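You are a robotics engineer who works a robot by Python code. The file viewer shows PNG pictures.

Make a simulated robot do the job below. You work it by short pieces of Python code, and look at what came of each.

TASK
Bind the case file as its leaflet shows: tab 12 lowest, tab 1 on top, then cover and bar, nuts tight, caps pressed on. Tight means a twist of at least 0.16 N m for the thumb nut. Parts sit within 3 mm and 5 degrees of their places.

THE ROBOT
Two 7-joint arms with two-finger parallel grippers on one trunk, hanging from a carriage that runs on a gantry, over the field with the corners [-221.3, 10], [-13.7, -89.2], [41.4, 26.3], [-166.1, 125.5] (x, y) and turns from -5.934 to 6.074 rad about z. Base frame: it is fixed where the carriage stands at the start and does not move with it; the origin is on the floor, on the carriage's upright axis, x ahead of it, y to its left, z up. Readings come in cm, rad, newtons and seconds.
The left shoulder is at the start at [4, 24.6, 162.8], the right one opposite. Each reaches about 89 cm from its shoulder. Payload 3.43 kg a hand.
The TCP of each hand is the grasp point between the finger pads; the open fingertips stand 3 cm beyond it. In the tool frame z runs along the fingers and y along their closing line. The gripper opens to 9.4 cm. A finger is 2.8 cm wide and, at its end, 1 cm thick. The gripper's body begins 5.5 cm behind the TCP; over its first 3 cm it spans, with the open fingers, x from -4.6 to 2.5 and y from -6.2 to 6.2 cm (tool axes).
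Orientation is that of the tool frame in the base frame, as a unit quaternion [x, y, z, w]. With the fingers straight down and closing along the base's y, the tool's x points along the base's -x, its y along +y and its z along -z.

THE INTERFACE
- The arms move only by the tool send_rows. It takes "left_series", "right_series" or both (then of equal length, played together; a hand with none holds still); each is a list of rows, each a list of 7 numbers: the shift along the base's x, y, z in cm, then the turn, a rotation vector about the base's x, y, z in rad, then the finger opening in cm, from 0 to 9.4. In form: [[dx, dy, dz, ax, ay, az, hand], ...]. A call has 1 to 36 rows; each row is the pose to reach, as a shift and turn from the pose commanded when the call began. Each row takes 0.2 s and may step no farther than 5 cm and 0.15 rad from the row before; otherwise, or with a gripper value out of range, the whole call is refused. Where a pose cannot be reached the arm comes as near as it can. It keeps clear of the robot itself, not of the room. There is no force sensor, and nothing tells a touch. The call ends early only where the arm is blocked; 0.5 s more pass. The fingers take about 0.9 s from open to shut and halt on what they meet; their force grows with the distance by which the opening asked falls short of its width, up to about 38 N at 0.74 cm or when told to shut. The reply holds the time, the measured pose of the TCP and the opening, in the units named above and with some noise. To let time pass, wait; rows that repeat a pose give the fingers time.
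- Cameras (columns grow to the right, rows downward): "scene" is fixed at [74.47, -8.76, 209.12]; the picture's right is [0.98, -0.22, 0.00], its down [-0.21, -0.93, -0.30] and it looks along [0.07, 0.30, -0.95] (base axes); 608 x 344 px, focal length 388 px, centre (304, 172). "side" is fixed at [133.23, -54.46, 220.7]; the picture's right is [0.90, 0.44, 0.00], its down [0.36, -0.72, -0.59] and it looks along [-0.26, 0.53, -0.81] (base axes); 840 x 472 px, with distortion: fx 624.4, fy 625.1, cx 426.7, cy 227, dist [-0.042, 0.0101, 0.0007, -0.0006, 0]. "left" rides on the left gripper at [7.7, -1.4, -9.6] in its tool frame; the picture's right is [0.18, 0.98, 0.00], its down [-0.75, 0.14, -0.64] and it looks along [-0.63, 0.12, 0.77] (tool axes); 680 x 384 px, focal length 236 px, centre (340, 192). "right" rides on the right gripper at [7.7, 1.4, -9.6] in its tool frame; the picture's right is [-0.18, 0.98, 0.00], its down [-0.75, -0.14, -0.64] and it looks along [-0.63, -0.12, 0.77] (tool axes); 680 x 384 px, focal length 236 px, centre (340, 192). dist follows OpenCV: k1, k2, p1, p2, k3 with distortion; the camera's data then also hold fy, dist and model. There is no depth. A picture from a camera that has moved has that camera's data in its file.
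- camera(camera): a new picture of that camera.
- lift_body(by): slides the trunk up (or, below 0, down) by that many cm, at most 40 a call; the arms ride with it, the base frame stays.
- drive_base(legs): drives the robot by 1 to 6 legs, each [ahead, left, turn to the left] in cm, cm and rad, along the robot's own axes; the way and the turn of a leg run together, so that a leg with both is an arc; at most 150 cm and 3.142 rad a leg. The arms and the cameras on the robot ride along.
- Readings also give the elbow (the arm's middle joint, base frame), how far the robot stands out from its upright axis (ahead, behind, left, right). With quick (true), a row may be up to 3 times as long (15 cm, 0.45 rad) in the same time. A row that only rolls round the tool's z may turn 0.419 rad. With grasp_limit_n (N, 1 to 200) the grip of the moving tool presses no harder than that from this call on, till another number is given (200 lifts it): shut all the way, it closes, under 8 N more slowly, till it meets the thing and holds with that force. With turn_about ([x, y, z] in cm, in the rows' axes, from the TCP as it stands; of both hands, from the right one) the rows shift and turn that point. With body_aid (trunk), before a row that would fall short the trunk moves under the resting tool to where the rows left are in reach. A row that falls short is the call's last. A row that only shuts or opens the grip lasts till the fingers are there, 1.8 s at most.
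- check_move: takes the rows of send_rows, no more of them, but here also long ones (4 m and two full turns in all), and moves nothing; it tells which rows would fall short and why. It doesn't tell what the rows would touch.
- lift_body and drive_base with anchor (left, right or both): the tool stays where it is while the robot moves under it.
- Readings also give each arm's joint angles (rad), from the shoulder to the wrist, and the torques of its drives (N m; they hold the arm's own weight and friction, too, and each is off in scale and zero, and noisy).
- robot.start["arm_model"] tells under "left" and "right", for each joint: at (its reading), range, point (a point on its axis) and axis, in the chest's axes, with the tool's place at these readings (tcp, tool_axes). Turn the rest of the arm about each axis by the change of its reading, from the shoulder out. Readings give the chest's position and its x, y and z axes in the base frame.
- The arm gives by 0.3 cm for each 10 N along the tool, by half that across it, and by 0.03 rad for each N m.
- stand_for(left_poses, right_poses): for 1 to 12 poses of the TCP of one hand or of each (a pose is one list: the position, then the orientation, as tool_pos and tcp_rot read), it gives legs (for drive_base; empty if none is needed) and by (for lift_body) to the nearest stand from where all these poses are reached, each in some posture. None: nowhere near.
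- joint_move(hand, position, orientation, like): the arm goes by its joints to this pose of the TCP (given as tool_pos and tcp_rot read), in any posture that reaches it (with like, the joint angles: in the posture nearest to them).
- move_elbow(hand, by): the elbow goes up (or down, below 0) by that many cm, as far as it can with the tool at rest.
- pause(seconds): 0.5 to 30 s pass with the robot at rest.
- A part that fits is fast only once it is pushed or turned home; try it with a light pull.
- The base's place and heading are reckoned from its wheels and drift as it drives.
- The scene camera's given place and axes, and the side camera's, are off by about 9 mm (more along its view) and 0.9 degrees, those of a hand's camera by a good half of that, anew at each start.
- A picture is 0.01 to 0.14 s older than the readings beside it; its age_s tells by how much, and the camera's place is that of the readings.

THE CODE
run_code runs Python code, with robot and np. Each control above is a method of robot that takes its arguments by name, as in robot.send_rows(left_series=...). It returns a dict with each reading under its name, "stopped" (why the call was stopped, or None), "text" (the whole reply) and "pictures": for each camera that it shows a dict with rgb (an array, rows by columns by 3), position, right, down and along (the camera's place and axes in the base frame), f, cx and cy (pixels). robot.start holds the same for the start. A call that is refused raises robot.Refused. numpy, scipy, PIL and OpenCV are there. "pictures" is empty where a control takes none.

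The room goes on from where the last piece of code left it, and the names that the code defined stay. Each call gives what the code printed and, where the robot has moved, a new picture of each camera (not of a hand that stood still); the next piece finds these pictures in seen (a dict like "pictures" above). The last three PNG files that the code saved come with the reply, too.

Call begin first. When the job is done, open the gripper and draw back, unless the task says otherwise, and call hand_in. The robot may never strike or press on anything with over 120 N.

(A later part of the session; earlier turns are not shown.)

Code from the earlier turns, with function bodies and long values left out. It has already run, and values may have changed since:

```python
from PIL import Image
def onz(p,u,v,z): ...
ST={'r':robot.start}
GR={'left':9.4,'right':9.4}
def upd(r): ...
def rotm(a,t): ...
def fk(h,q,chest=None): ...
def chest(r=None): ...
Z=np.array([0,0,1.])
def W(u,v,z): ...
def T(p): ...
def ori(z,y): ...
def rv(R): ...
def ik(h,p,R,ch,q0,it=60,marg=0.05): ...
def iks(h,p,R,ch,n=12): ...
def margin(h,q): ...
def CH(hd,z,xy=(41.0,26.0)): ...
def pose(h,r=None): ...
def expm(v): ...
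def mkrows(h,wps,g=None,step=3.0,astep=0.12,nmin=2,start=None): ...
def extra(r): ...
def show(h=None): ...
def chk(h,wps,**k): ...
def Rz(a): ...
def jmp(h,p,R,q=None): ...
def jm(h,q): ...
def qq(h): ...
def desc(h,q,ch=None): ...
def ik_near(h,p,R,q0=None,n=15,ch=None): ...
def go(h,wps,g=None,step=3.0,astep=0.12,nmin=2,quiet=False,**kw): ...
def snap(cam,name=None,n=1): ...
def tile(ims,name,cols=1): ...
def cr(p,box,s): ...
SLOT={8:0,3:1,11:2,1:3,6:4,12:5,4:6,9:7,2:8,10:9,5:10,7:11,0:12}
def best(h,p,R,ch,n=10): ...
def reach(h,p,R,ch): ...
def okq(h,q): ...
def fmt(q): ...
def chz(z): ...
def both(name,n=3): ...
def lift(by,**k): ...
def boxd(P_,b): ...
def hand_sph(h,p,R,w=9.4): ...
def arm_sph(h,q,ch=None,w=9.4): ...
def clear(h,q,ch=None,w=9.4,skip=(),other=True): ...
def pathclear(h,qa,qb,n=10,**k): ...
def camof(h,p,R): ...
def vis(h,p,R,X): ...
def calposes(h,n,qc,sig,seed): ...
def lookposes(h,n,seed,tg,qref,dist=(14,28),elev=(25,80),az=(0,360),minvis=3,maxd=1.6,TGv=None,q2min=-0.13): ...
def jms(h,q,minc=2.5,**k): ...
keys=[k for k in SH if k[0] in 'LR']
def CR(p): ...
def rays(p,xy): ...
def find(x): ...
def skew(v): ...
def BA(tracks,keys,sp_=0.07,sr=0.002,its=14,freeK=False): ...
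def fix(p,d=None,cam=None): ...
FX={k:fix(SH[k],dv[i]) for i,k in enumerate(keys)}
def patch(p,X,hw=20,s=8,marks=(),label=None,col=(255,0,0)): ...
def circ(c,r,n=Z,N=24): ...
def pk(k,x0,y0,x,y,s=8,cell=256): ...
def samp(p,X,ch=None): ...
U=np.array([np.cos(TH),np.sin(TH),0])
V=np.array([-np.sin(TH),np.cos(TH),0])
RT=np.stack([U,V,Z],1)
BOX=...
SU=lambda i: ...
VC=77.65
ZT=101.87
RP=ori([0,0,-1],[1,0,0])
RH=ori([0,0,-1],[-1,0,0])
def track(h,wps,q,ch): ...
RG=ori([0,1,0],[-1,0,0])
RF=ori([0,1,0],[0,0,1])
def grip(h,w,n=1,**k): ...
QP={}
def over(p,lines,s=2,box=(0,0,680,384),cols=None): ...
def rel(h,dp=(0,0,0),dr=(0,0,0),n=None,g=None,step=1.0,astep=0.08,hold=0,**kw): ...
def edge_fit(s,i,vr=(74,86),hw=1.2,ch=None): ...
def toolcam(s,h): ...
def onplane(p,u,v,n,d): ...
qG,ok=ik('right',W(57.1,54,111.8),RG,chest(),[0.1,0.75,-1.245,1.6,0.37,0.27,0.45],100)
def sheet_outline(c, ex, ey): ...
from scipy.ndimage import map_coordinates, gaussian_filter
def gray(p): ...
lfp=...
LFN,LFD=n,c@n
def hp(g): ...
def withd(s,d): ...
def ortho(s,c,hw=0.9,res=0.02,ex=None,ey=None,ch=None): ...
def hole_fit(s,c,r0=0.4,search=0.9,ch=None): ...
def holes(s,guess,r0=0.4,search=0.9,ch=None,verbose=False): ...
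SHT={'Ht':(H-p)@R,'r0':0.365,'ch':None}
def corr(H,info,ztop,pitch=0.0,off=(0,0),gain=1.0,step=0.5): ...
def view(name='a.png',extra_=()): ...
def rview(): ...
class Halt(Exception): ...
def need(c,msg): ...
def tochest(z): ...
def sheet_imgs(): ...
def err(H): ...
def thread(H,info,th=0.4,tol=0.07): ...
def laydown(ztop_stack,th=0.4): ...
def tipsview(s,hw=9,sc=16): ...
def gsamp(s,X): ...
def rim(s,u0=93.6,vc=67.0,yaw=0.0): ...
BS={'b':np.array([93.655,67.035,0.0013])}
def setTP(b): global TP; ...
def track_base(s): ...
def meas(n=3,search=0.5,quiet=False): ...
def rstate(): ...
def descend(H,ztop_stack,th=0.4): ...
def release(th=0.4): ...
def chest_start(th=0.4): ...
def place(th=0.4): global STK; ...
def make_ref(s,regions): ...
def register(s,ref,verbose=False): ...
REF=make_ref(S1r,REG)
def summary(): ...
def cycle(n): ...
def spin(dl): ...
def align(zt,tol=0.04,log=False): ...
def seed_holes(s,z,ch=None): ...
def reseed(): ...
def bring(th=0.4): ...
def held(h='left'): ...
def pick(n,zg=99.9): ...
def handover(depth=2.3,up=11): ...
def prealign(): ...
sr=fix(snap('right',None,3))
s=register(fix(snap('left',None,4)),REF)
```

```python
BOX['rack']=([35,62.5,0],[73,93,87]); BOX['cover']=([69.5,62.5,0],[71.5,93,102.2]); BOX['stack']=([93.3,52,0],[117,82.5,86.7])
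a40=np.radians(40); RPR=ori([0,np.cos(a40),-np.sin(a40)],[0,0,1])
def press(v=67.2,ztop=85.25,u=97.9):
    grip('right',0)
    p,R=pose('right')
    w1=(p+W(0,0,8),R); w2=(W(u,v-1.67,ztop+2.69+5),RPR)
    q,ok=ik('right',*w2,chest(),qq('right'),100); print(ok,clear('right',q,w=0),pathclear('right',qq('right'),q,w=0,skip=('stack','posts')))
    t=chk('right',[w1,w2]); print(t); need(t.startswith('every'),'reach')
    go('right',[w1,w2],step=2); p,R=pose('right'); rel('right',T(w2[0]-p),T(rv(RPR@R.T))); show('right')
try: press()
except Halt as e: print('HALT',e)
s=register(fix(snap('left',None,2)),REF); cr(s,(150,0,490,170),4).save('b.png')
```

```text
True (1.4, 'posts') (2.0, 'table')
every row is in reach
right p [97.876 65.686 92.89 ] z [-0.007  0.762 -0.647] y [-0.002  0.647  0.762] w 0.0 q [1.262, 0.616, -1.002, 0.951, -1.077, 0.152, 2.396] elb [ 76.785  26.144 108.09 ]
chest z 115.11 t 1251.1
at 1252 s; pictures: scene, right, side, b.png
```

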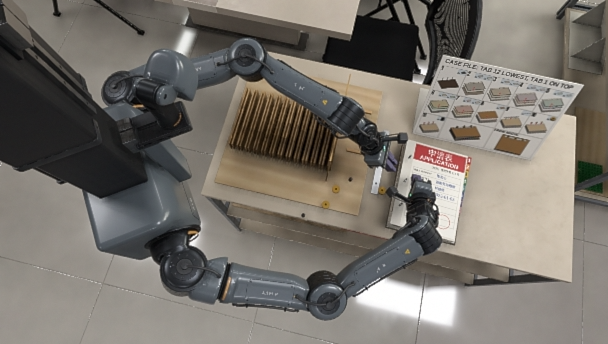

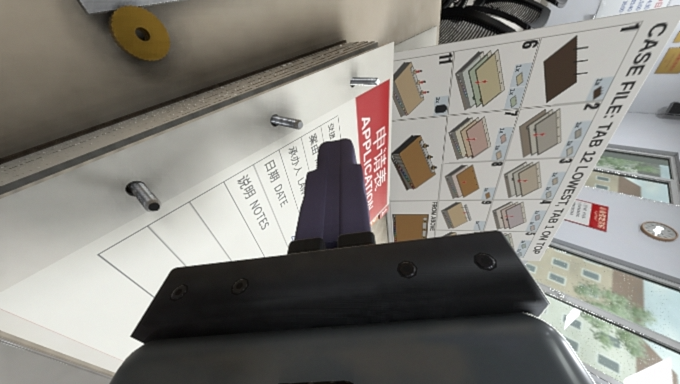

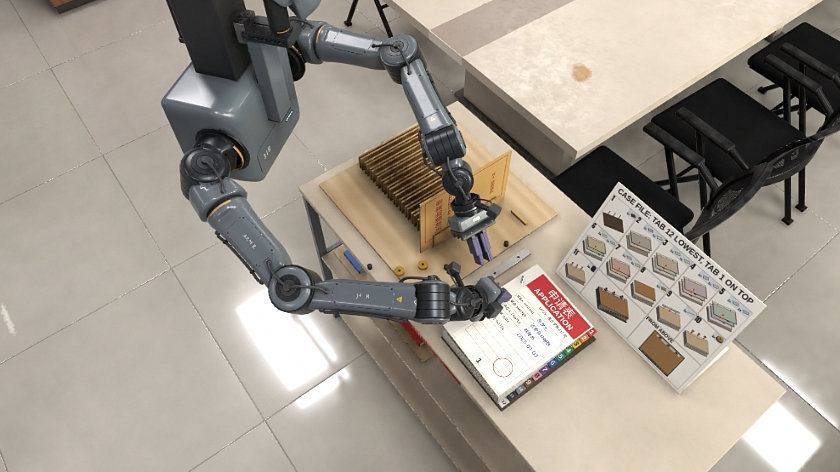

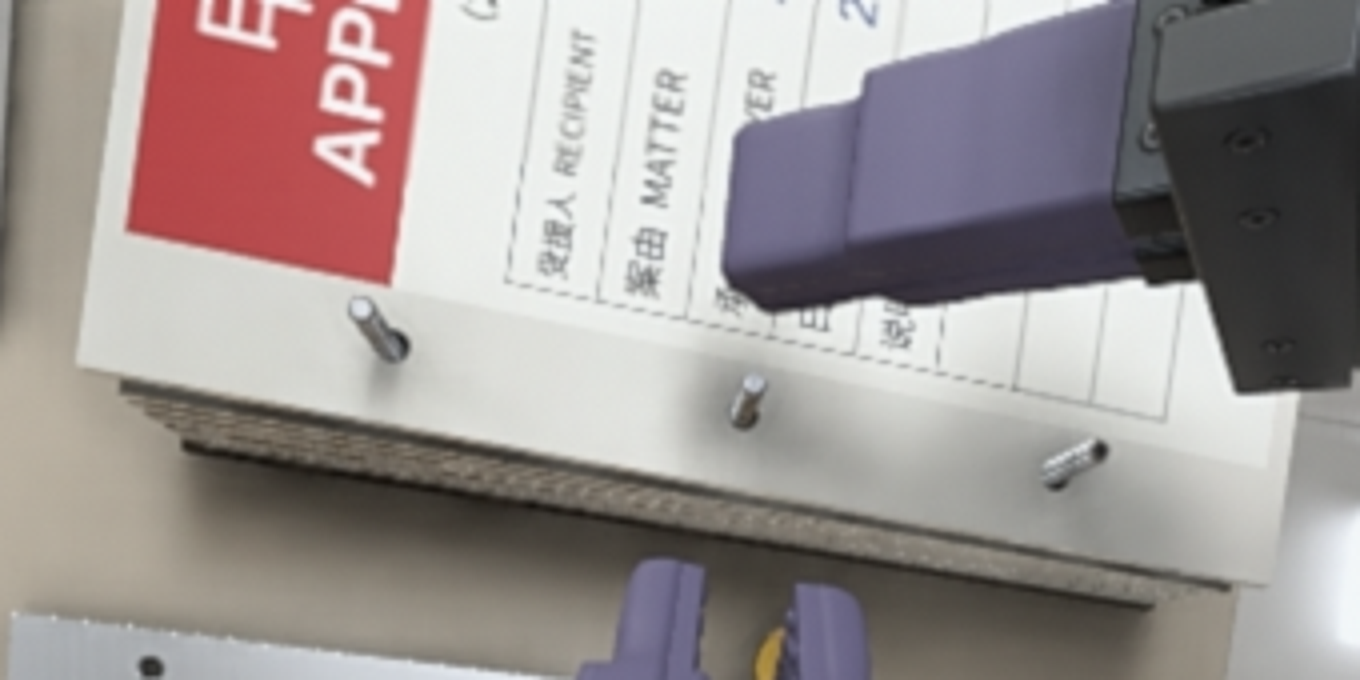

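```python
ims=[]
for zt in (89.2,88.8,88.45):
    rel('right',[0,0,zt-T(pose('right')[0])[2]],step=0.4,hold=1); show('right'); print(ST['r']['right_joint torques'])
    ims.append(cr(snap('left',None,2),(150,50,490,170),3.5))
    if T(pose('right')[1][:,2])[2]>-0.635: break
tile(ims,'b.png',1)
```

```text
right p [97.969 65.608 89.34 ] z [-0.007  0.762 -0.647] y [-0.002  0.647  0.762] w 0.0 q [1.211, 0.599, -1.011, 0.909, -1.03, 0.166, 2.346] elb [ 76.256  26.578 106.51 ]
chest z 115.1 t 1253.9
[20.68, 1.73, 9.36, 3.29, 1.8, 0.86, 0.01]
right p [98.    65.357 88.82 ] z [-0.007  0.762 -0.647] y [-0.002  0.647  0.762] w 0.0 q [1.223, 0.613, -1.061, 0.927, -0.998, 0.194, 2.377] elb [ 76.495  26.449 106.56 ]
chest z 114.89 t 1255.3
[19.88, 1.87, 9.66, 2.81, 1.78, 0.5, 0.03]
right p [98.154 65.475 88.43 ] z [-0.006  0.763 -0.646] y [0.    0.646 0.763] w 0.0 q [1.222, 0.607, -1.065, 0.913, -0.995, 0.199, 2.368] elb [ 76.207  26.333 106.26 ]
chest z 114.88 t 1256.8
[20.5, 1.59, 9.32, 3.2, 1.85, 0.71, 0.01]
at 1257 s; pictures: scene, right, side, b.png
```

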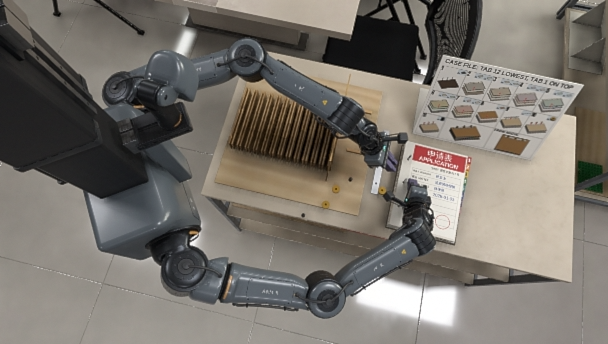

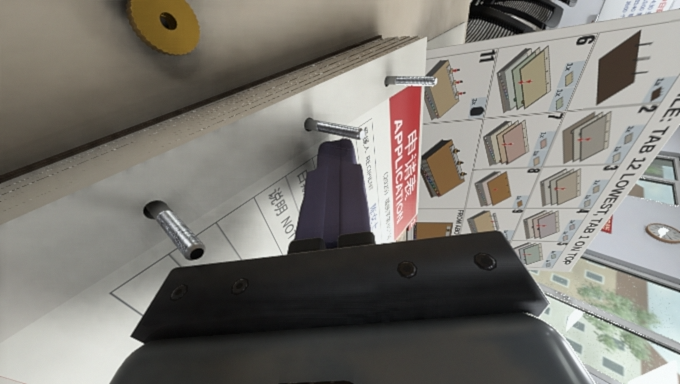

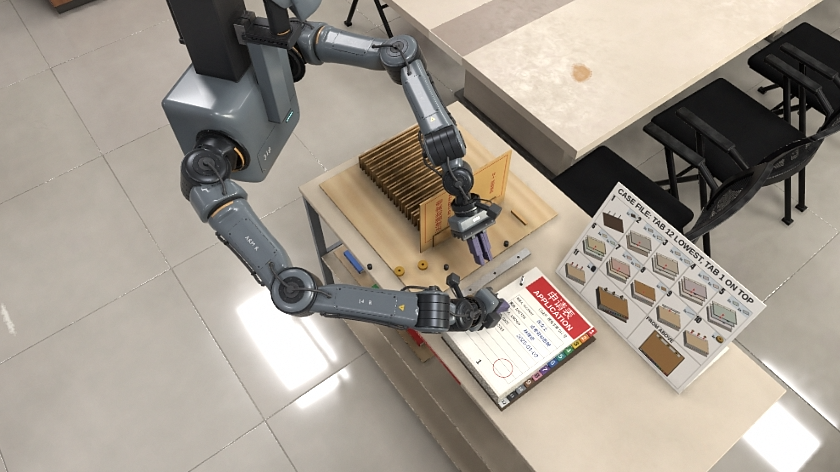

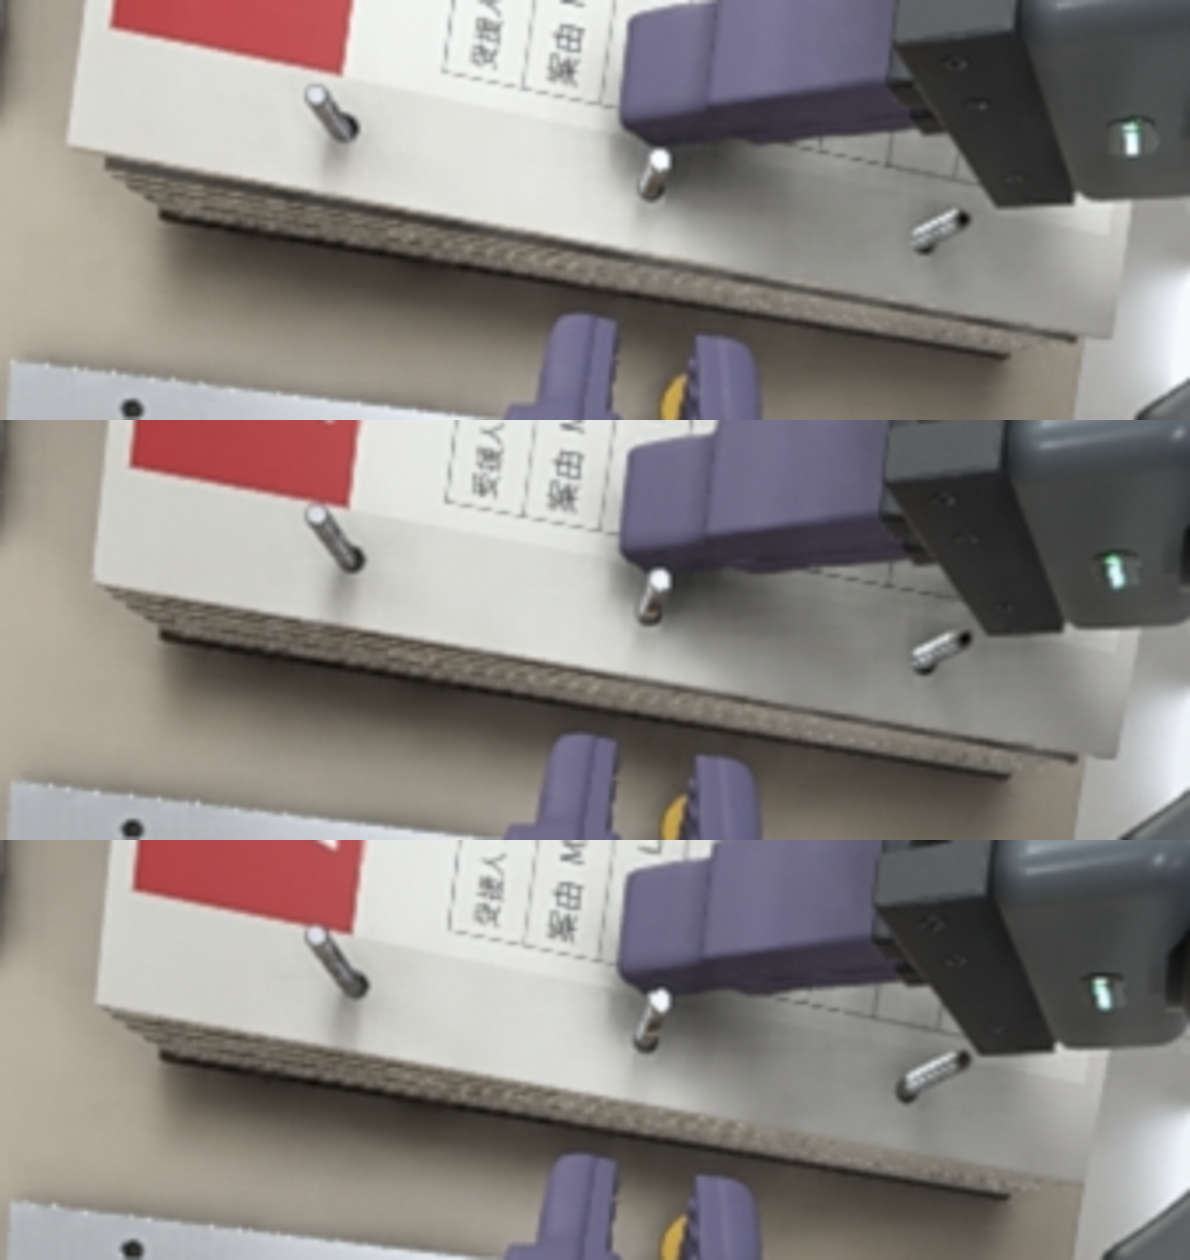

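```python
def unpress():
    p,R=pose('right')
    go('right',[(p+W(0,0,5.5),R),(W(100,45,94),RF)],step=2); need(ST['ok'],'back')
unpress()
go('right',(W(99,44,85.5),RF),step=2); a=fix(snap('right',None,3))
s=register(fix(snap('left',None,3)),REF); track_base(s); print(BS['b'])
def boxlines(z):
    u0,vc,yaw=BS['b']; Rb=rotm([0,0,1],yaw); c=np.array([u0,vc,0])
    return np.array([RT@(c+Rb@[a_,b_,z]) for a_,b_ in [(0.28,14.85),(0.28,-14.85),(21.3,-14.85)]])
over(a,[boxlines(85.25)],5,(190,0,410,170)).save('a.png'); over(s,[boxlines(85.25)],4,(150,40,490,170)).save('b.png')
cr(robot.camera(camera='side')['pictures']['side'],(430,250,610,420),6).save('c.png')
```

```text
[93.531 67.265 -0.023]
at 1263 s; pictures: scene, right, side, a.png, b.png, c.png
```

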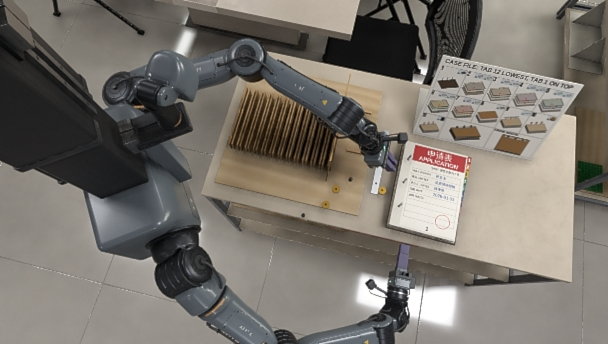

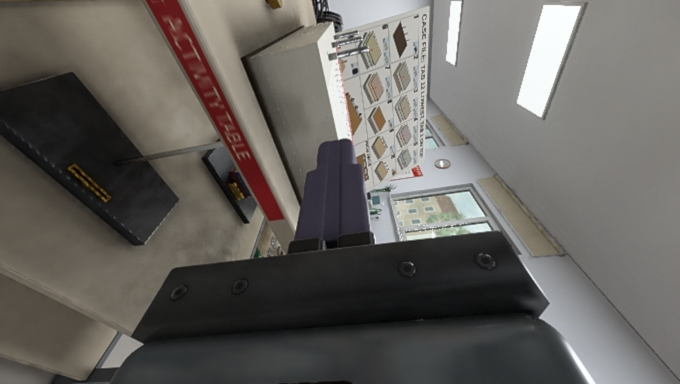

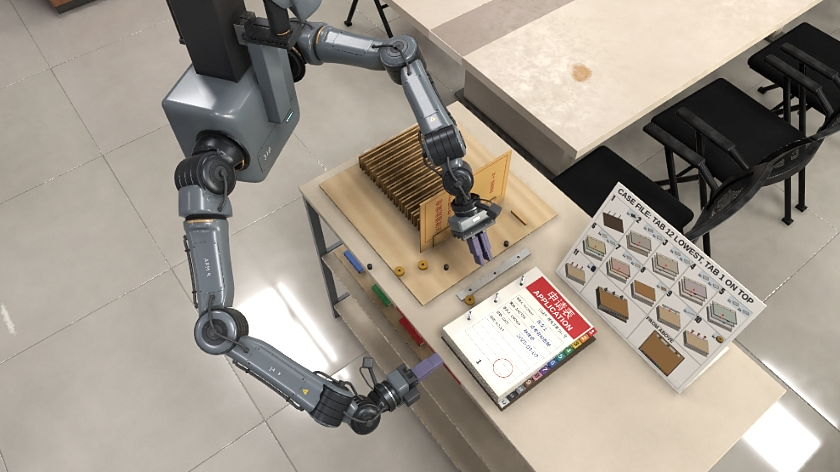

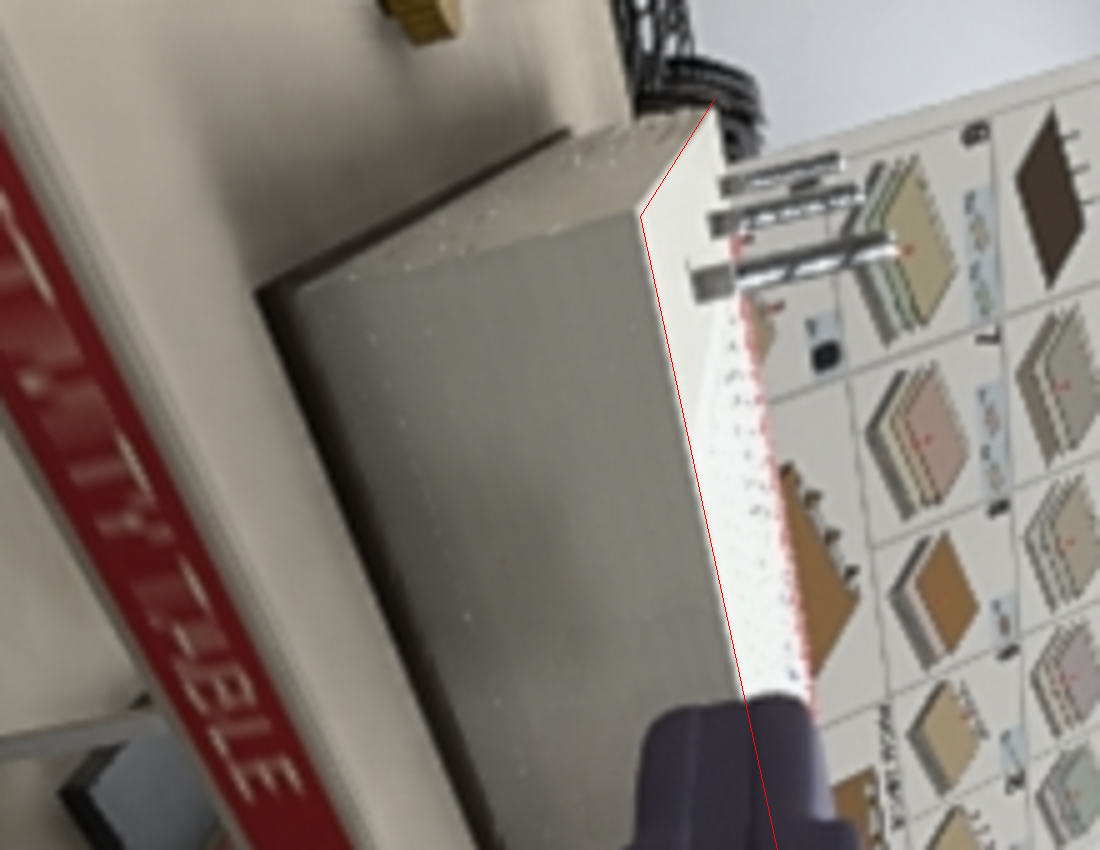

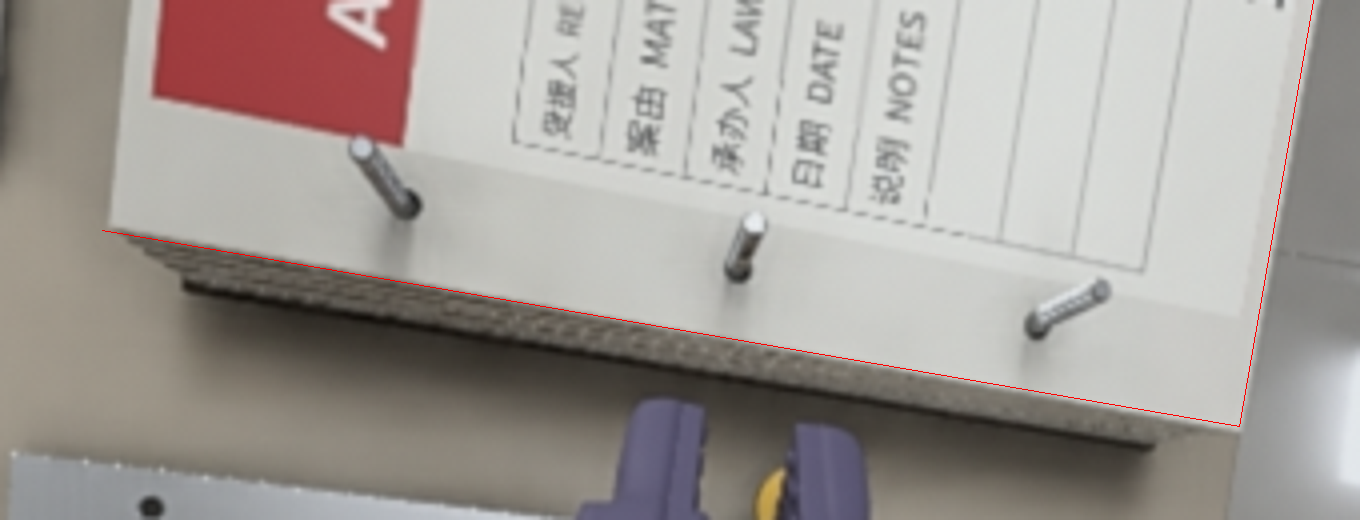

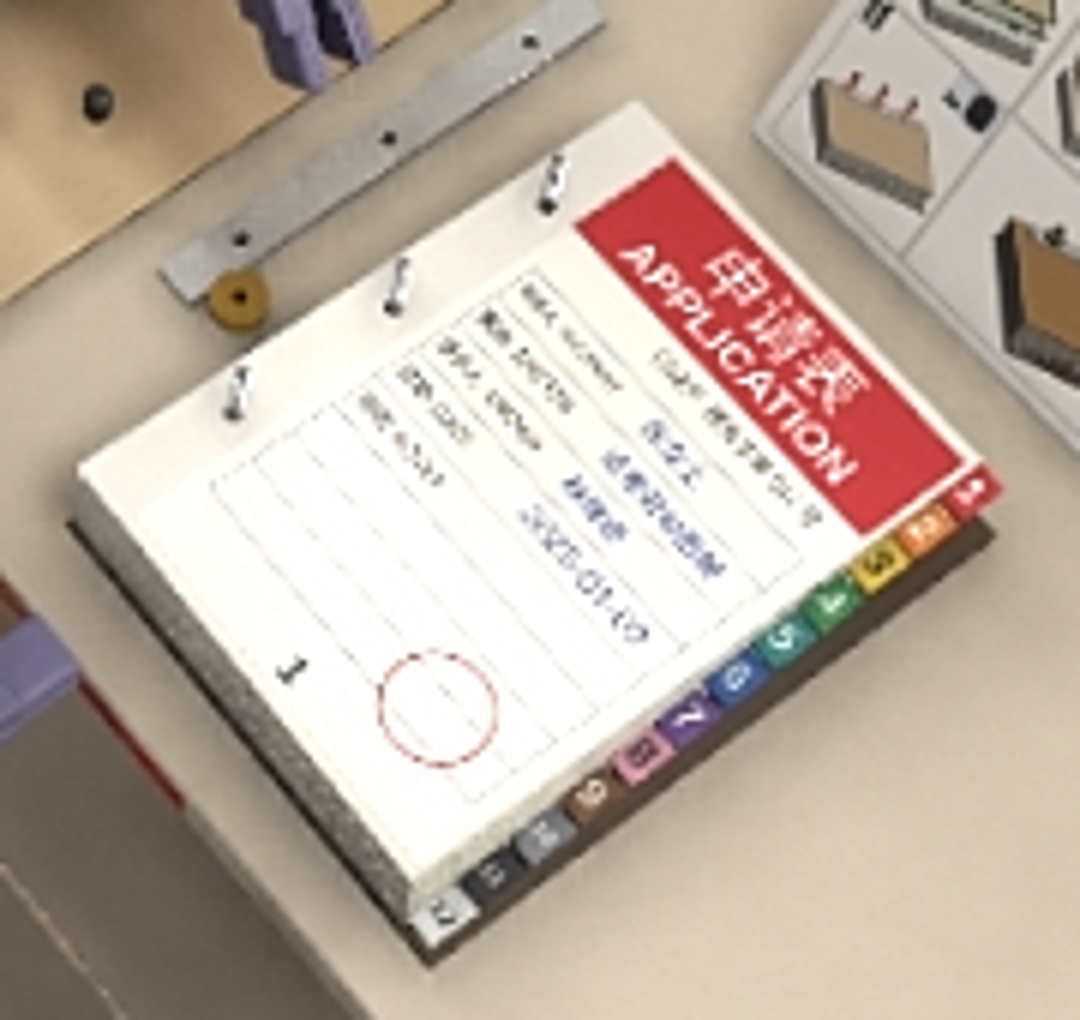

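```python
STK=85.2
del BOX['cover']; BOX['rack']=([35,62.5,0],[73,93,102.3])
_held=held
def held(h='left'):
    print('   w',ST['r'][h+'_width'],'z %.1f'%T(pose(h)[0])[2]); _held(h)
try:
    go('right',(W(99,43,92),RF),step=2)
    pick(0)
except Halt as e: print('HALT',e); show()
held=_held
ST['im_pick'].save('a.png')
```

```text
edge None [ 70.603  77.384 102.47 ]
grip 0.81 [70.426 77.477 99.96 ] [ 0.004  0.002 -1.   ]
   w 0.81 z 100.0
   w 0.8 z 101.0
   w 0.8 z 102.6
   w 0.8 z 104.0
   w 0.8 z 106.0
   w 0.8 z 117.8
   w 0.8 z 124.3
   w 0.8 z 124.3
left p [ 57.091  75.958 124.33 ] z [-0.    -0.004 -1.   ] y [-1.     0.004  0.   ] w 0.8 q [1.803, 0.262, -2.276, 1.74, -0.899, 0.124, -2.337] elb [ 37.262  87.983 168.13 ]
chest z 162.39 t 1294.5
   w 0.8 z 124.3
at 1295 s; pictures: scene, right, left, side, a.png
```

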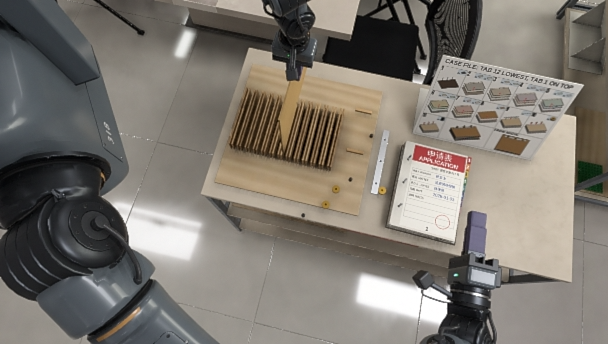

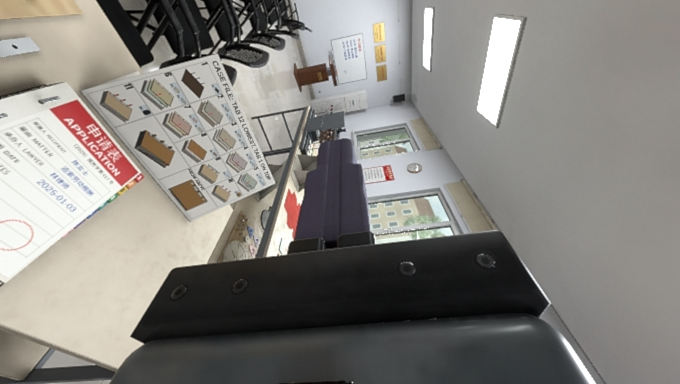

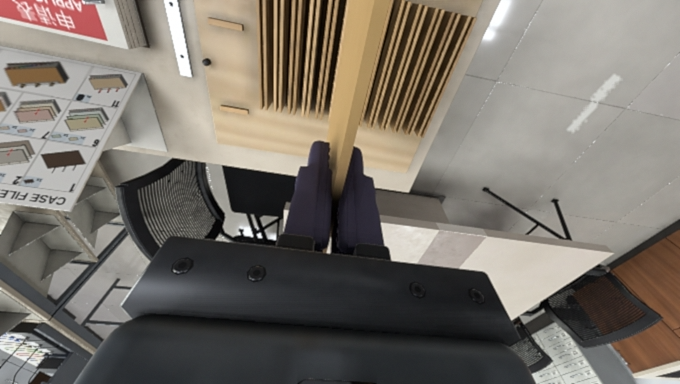

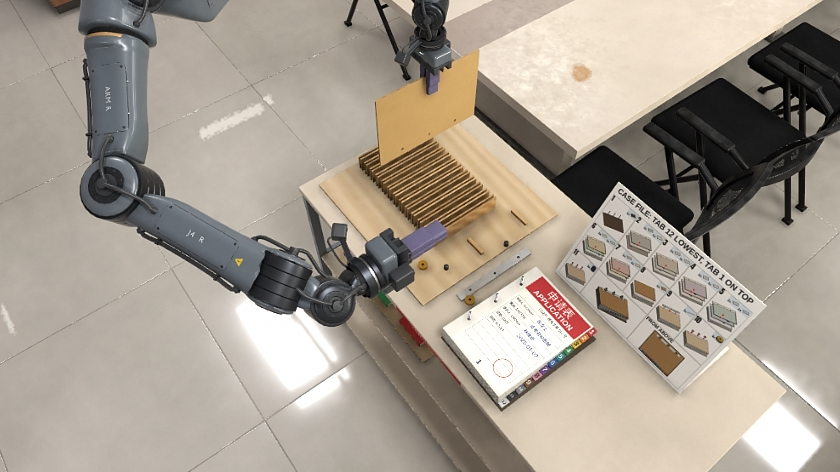

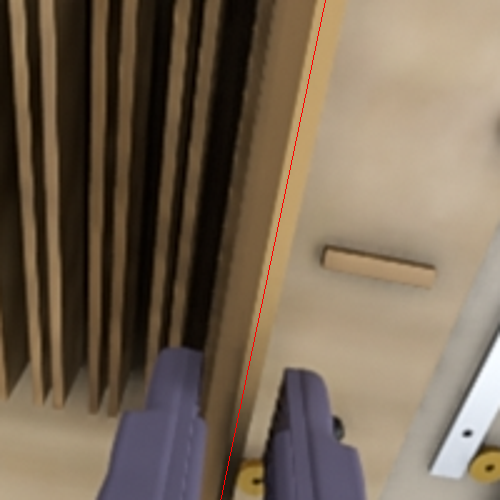

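```python
from scipy.ndimage import maximum_filter
def seed_holes(s,z,ch=None):
    g=(gray(s) if ch is None else s['rgb'][...,ch]).astype(np.float32); r=(gaussian_filter(g,7)-gaussian_filter(g,1.8)); r[150:]=0; r[:,:180]=0; r[:,500:]=0
    ys,xs=np.where((r==maximum_filter(r,9))&(r>12)); C=[]
    for x,y in zip(xs,ys):
        c=onz(s,x+.5,y+.5,z)
        if 92<T(c)[0]<101:
            c,rr,sc_=hole_fit(s,c,0.365,0.15,ch)
            if sc_>12: C.append(c)
    best=None
    for a in C:
        for b in C:
            d=T(b-a)
            if abs(np.linalg.norm(d)-16.6)<0.9 and d[1]>15:
                for m in C:
                    e=np.linalg.norm(m-(a+b)/2)
                    if e<0.5 and (best is None or e<best[0]): best=(e,np.array([a,m,b]))
    return None if best is None else best[1]
def reseed():
    s=fix(snap('left',None,3)); ST['s']=s; p,R=pose('right'); G=seed_holes(s,p[2]+0.15,SHT['ch']); need(G is not None,'no holes')
    H,info=holes(s,G,SHT['r0'],0.3,SHT['ch']); ST['H']=H; need(info['res']<0.3,'hole fit'); SHT['Ht']=(H-p)@R; print('in tool',SHT['Ht'].ravel(),'yaw',info['yaw'],info['r']); return H,info
SHT['ch']=0
try:
    handover(); bring(); H,info=meas(); view()
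except Halt as e: print('HALT',e); show()
ST['im_ho'].save('b.png')
```

```text
handover d [ 0.019  6.301 -0.03 ]
right grip 0.36
in tool [ 4.932  0.041  6.799  5.427 -0.022 15.084  5.923 -0.086 23.369] yaw 0.036466141313567124 [0.371 0.39  0.385]
in tool [ 4.853  0.103  6.782  5.345  0.051 15.067  5.837 -0.001 23.352] yaw -0.023646218937406614 [0.371 0.387 0.367]
reg 22 base [ 93.518  67.265 -23.706] du [-0.092 -0.103 -0.113] dv 0.059 z [92.166 92.188 92.21 ] res 0.02 sc [70 57 94]
at 1324 s; pictures: scene, right, left, side, a.png, b.png
```

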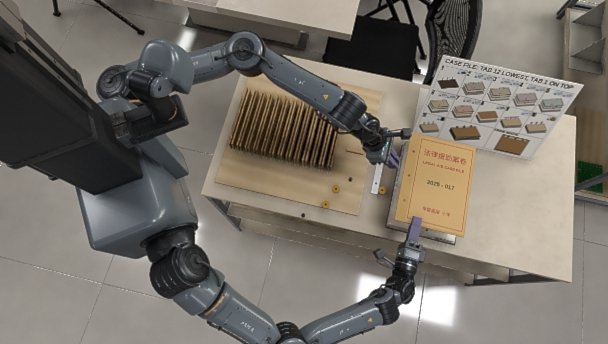

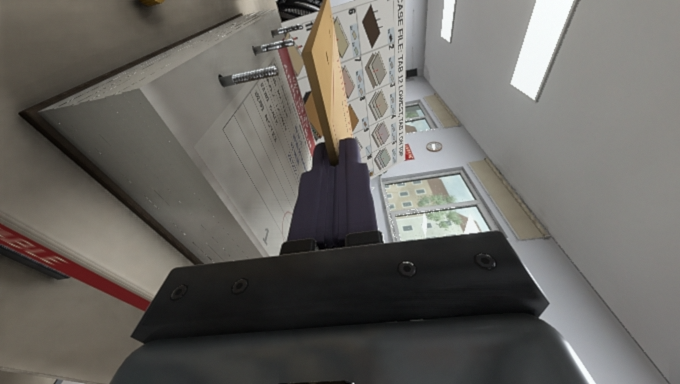

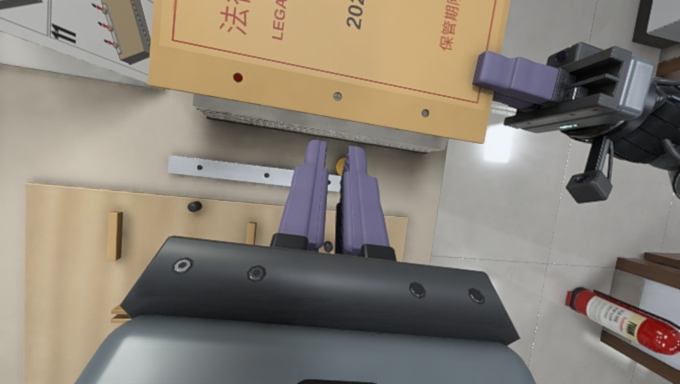

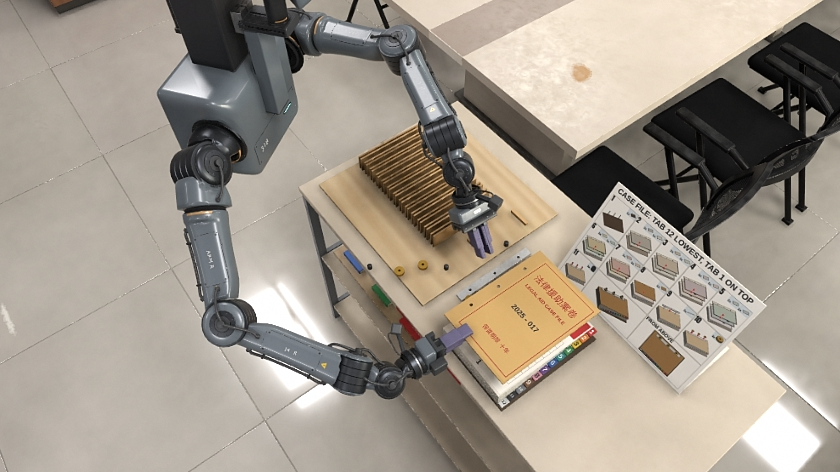

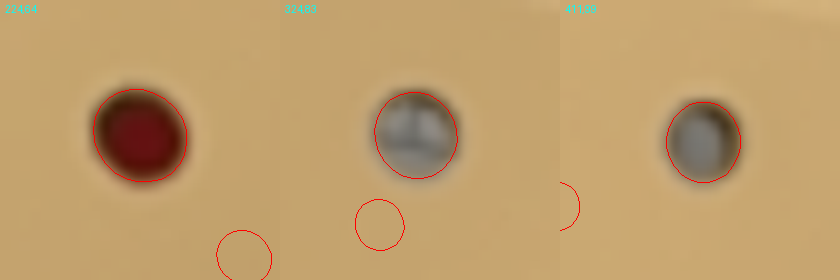

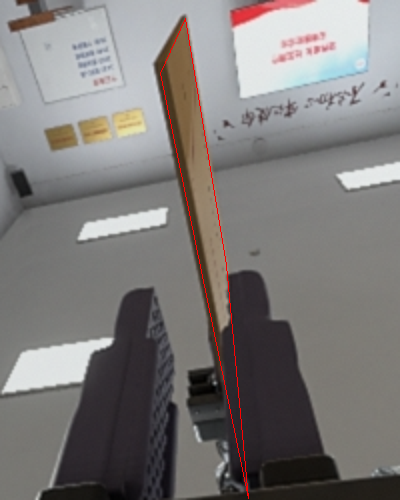

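```python
try:
    place(); summary()
except Halt as e: print('HALT',e); show(); view()
```

```text
aligned after 3
reg 22 base [ 93.516  67.275 -23.807] du [ 0.032  0.007 -0.019] dv -0.022 z [90.204 90.259 90.313] res 0.09 sc [74 57 85]
  at 88.97 [0. 0. 0.]
reg 26 base [ 93.526  67.25  -23.273] du [0.05  0.029 0.007] dv -0.025 z [88.909 88.945 88.98 ] res 0.01 sc [52 -6 32]
  at 88.30 [-0.     0.001  0.   ]
  at 87.30 [0. 0. 0.]
base [93.531 67.25  -0.023] stack 85.60000000000001
at 1338 s; pictures: scene, right, left, side, d.png
```

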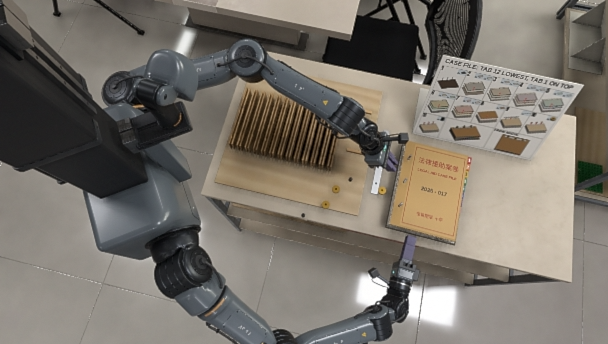

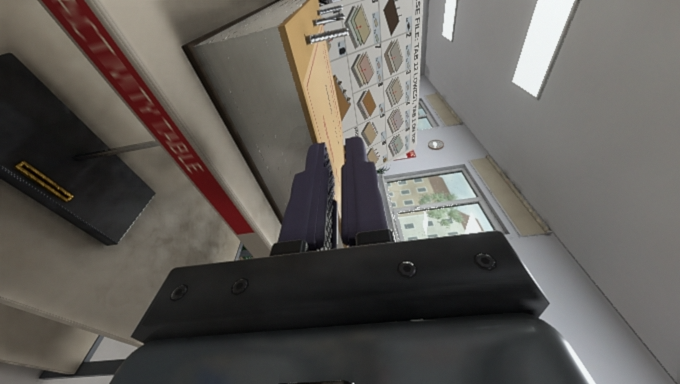

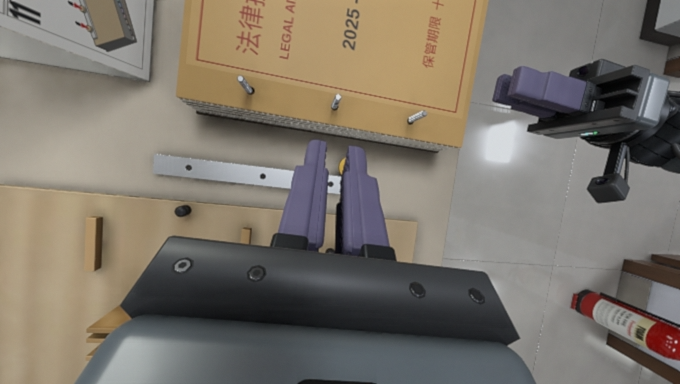

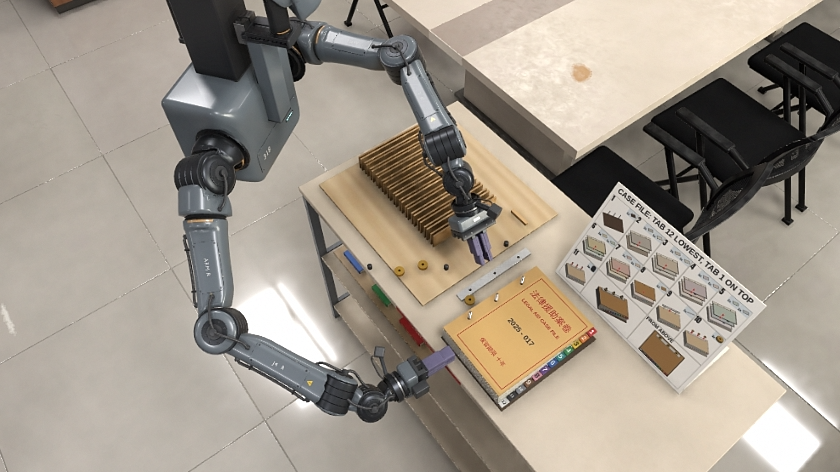

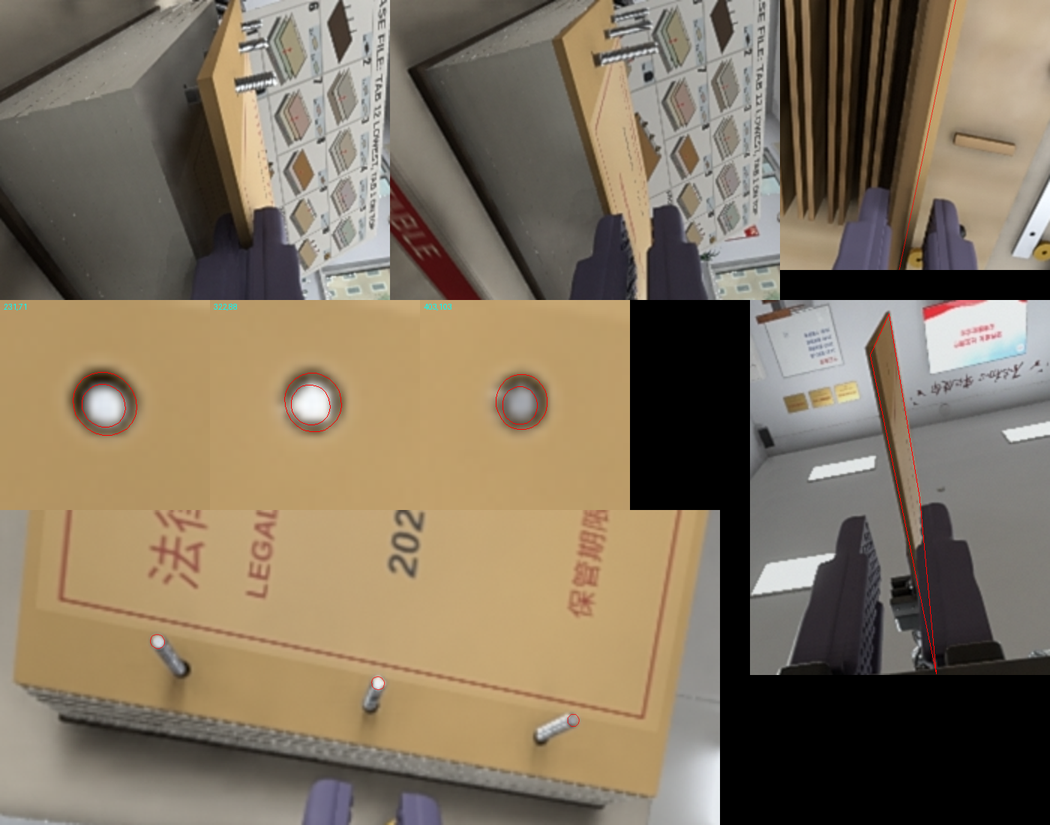

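```python
def orthoimg(views,origin,ex,ey,w,h,res,best=3):
    a=np.arange(0,w,res);b=np.arange(0,h,res);A,B=np.meshgrid(a,b);X=origin+A.reshape(-1,1)*ex+B.reshape(-1,1)*ey
    n=np.cross(ex,ey); acc=[];ws=[]
    for v in views:
        c=np.stack([samp(v,X,k) for k in range(3)],1); d=X-v['position']; r=np.linalg.norm(d,axis=1)
        wgt=np.abs(d@n)/r/(d@v['along'])**2*(r/(d@v['along'])); wgt[np.isnan(c[:,0])]=0; acc.append(np.nan_to_num(c)); ws.append(wgt)
    acc=np.array(acc);ws=np.array(ws); idx=np.argsort(-ws,0)[:best]; c=np.take_along_axis(acc,idx[...,None],0); w_=np.take_along_axis(ws,idx,0); c[w_==0]=np.nan
    return np.nan_to_num(np.nanmedian(c,0)).reshape(A.shape+(3,)).astype(np.uint8)
RC=[FX[k] for k in keys if k.startswith('Rc') or k in('Rh3','Rh4')]
n=LFN*np.sign(LFN[2]); ex=np.cross(Z,n);ex/=np.linalg.norm(ex); ex*=np.sign(ex@U); ey=np.cross(ex,n); ey*=-np.sign(ey[2])
c=lfp.mean(0); Image.fromarray(orthoimg(RC,c-21*ex-14*ey,ex,ey,46,32,0.033)).save('a.png')
VS=[FX[k] for k in ('Rc13','Rc3','Rc5','Rc8','Rc7','Rc9','Rc10','Lh4','Lh3','Lc0','Lc1','Lc2','Lc3','Lc4')]
Image.fromarray(orthoimg(VS,W(60,90,80.5),U,-V,36,44,0.04,5)).save('b.png')
```

```text
at 1338 s; pictures: a.png, b.png
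```

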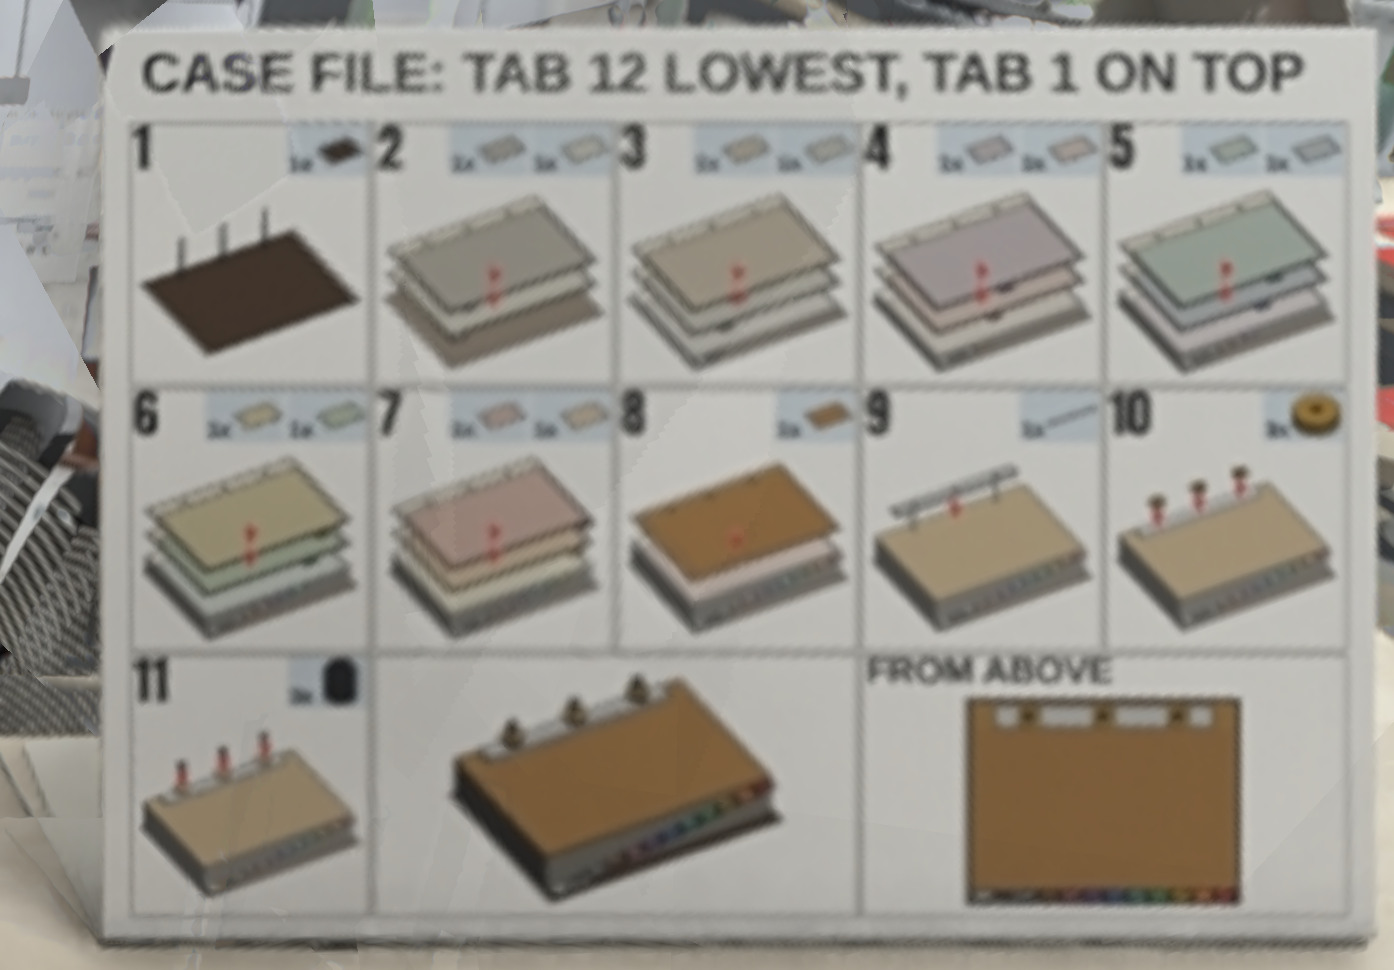

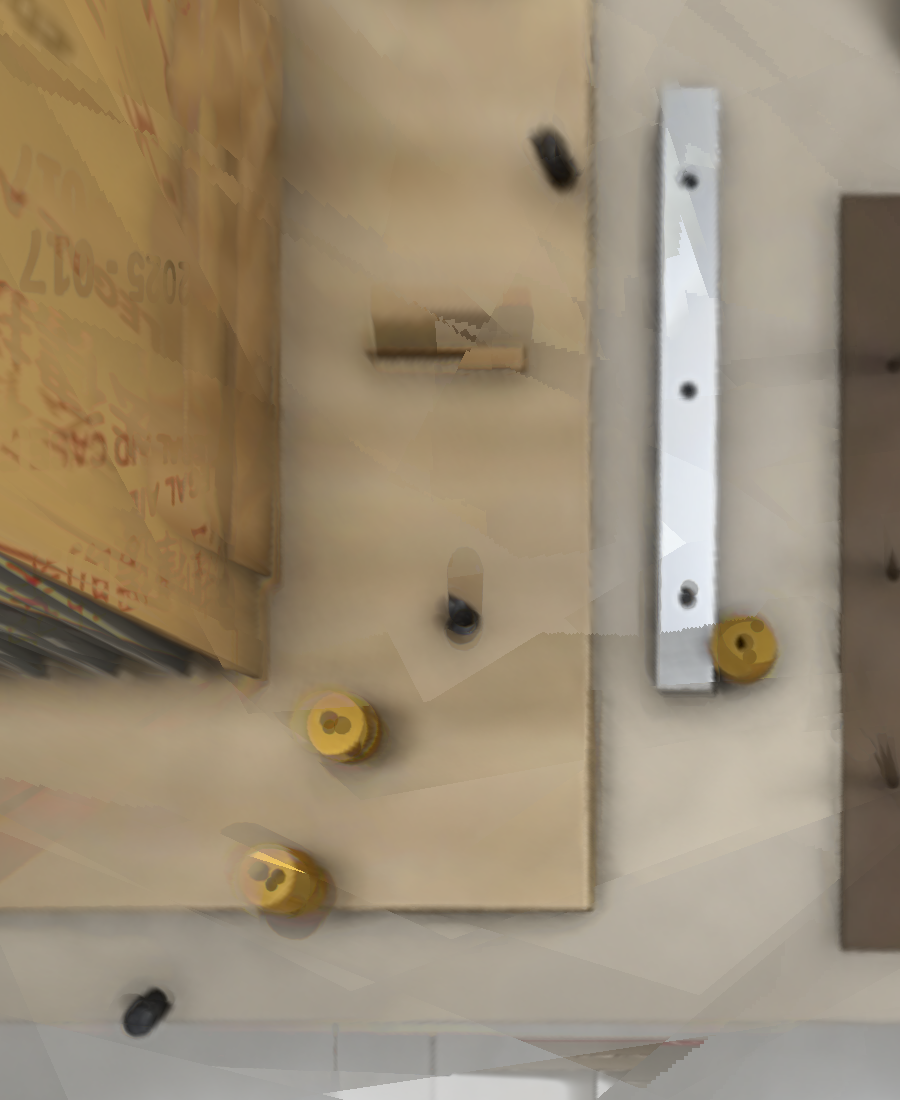

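```python
BOX['rack']=([35,66,0],[73,90,87]); BOX['stack']=([93.3,52,0],[117,82.5,86.0])
REF_A=REF
tochest(145)
x,y,hd=ST['r']['robot x, y, heading']; print(x,y,hd)
r=upd(robot.drive_base(legs=[[0,0,np.radians(58-25.5)-hd]])); print(extra(r),r['robot x, y, heading']); show()
ch=chest(); print('shoulders',T(ch[0]+ch[1]@[4,24.62,0]),T(ch[0]+ch[1]@[4,-24.62,0]))
RD=lambda a:ori([0,0,-1],[-np.sin(np.radians(a)),np.cos(np.radians(a)),0])@np.diag([-1,-1,1])   # tool down, camera side (tool x) at azimuth a
print(T(RD(0)[:,0]),T(RD(90)[:,0]))
for cz in (120,126,132):
    for nm,p in (('bar',(87.55,74.4,83.2)),('post2',(95.8,75.5,89.5)),('post0',(95.4,59,89.5)),('capA',(82.5,83,83.6)),('nutC',(71.2,54.7,83.6)),('capC',(66,49.7,83.2))):
        S=[q for q in iks('right',W(*p),RD(45),chz(cz),8) if q[0]<2.2 and q[1]<1.7]
        S.sort(key=lambda q:np.arccos(np.cos(q[4])*np.cos(q[5])))
        print(cz,nm,round(reach('right',W(*p),RD(45),chz(cz)),1),[np.round(q,2) for q in S[:1]])
```

```text
41.34 26.1 0.184
[] [40.81, 25.96, 0.586]
left p [ 72.472  89.864 127.76 ] z [ 0.558  0.173 -0.812] y [ 0.35  -0.936  0.041] w 1.17 q [1.791, -0.105, -1.829, 0.984, -0.874, 0.082, -1.025] elb [ 29.17   82.139 151.32 ]
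right p [ 91.972  75.045 117.17 ] z [-0.311  0.95   0.01 ] y [-0.003 -0.012  1.   ] w 1.05 q [0.515, 0.953, -0.59, 1.155, -0.398, 0.841, 2.374] elb [ 78.215  28.953 127.45 ]
chest z 144.81 t 1343.9
shoulders [  6.695  57.377 144.826] [ 48.882  31.985 144.796]
[1. 0. 0.] [0. 1. 0.]
120 bar 60.1 [array([ 1.45, -0.23,  1.71,  0.95,  1.37,  0.  ,  1.09])]
120 post2 65.0 [array([1.75, 0.16, 2.52, 0.73, 0.93, 0.81, 0.73])]
120 post0 55.0 [array([ 1.71,  1.06, -1.93,  1.31, -1.36,  0.13, -1.08])]
120 capA 63.5 [array([ 1.43,  0.27, -1.64,  0.51, -1.4 ,  0.03, -1.08])]
120 nutC 36.3 [array([ 1.28,  1.19, -1.57,  2.17, -1.4 , -0.24, -0.37])]
120 capC 30.4 []
126 bar 62.1 [array([ 1.65, -0.05,  2.52,  1.06,  0.73,  0.49,  0.63])]
126 post2 66.3 [array([1.49, 0.27, 2.5 , 0.31, 1.09, 0.8 , 0.98])]
126 post0 56.6 [array([ 1.3 ,  1.04, -1.45,  1.19, -1.41, -0.09, -1.19])]
126 capA 65.4 [array([ 1.36, -0.03,  1.98,  0.25,  1.24,  0.33,  1.49])]
126 nutC 39.5 [array([ 0.87,  1.13, -1.26,  2.04, -1.39, -0.4 , -0.5 ])]
126 capC 34.2 [array([ 0.71,  1.19, -1.21,  2.25, -1.39, -0.51, -0.37])]
132 bar 64.7 [array([ 1.12,  0.43, -1.24,  0.48, -1.26, -0.3 , -1.39])]
132 post2 68.2 [array([ 1.15,  0.35, -0.15,  0.13, -0.8 , -1.18, -2.41])]
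132 post0 58.7 [array([1.48, 0.02, 1.99, 1.15, 1.15, 0.08, 0.61])]
132 capA 67.8 [array([ 1.32,  0.08, -2.52,  0.37, -0.82,  0.71, -0.61])]
132 nutC 43.3 [array([-0.14,  0.31, -0.22,  1.92,  1.1 , -1.87,  2.57])]
132 capC 38.7 [array([ 0.66,  1.14, -1.33,  2.1 , -1.19, -0.59, -0.54])]
at 1344 s; pictures: scene, right, left, side
```

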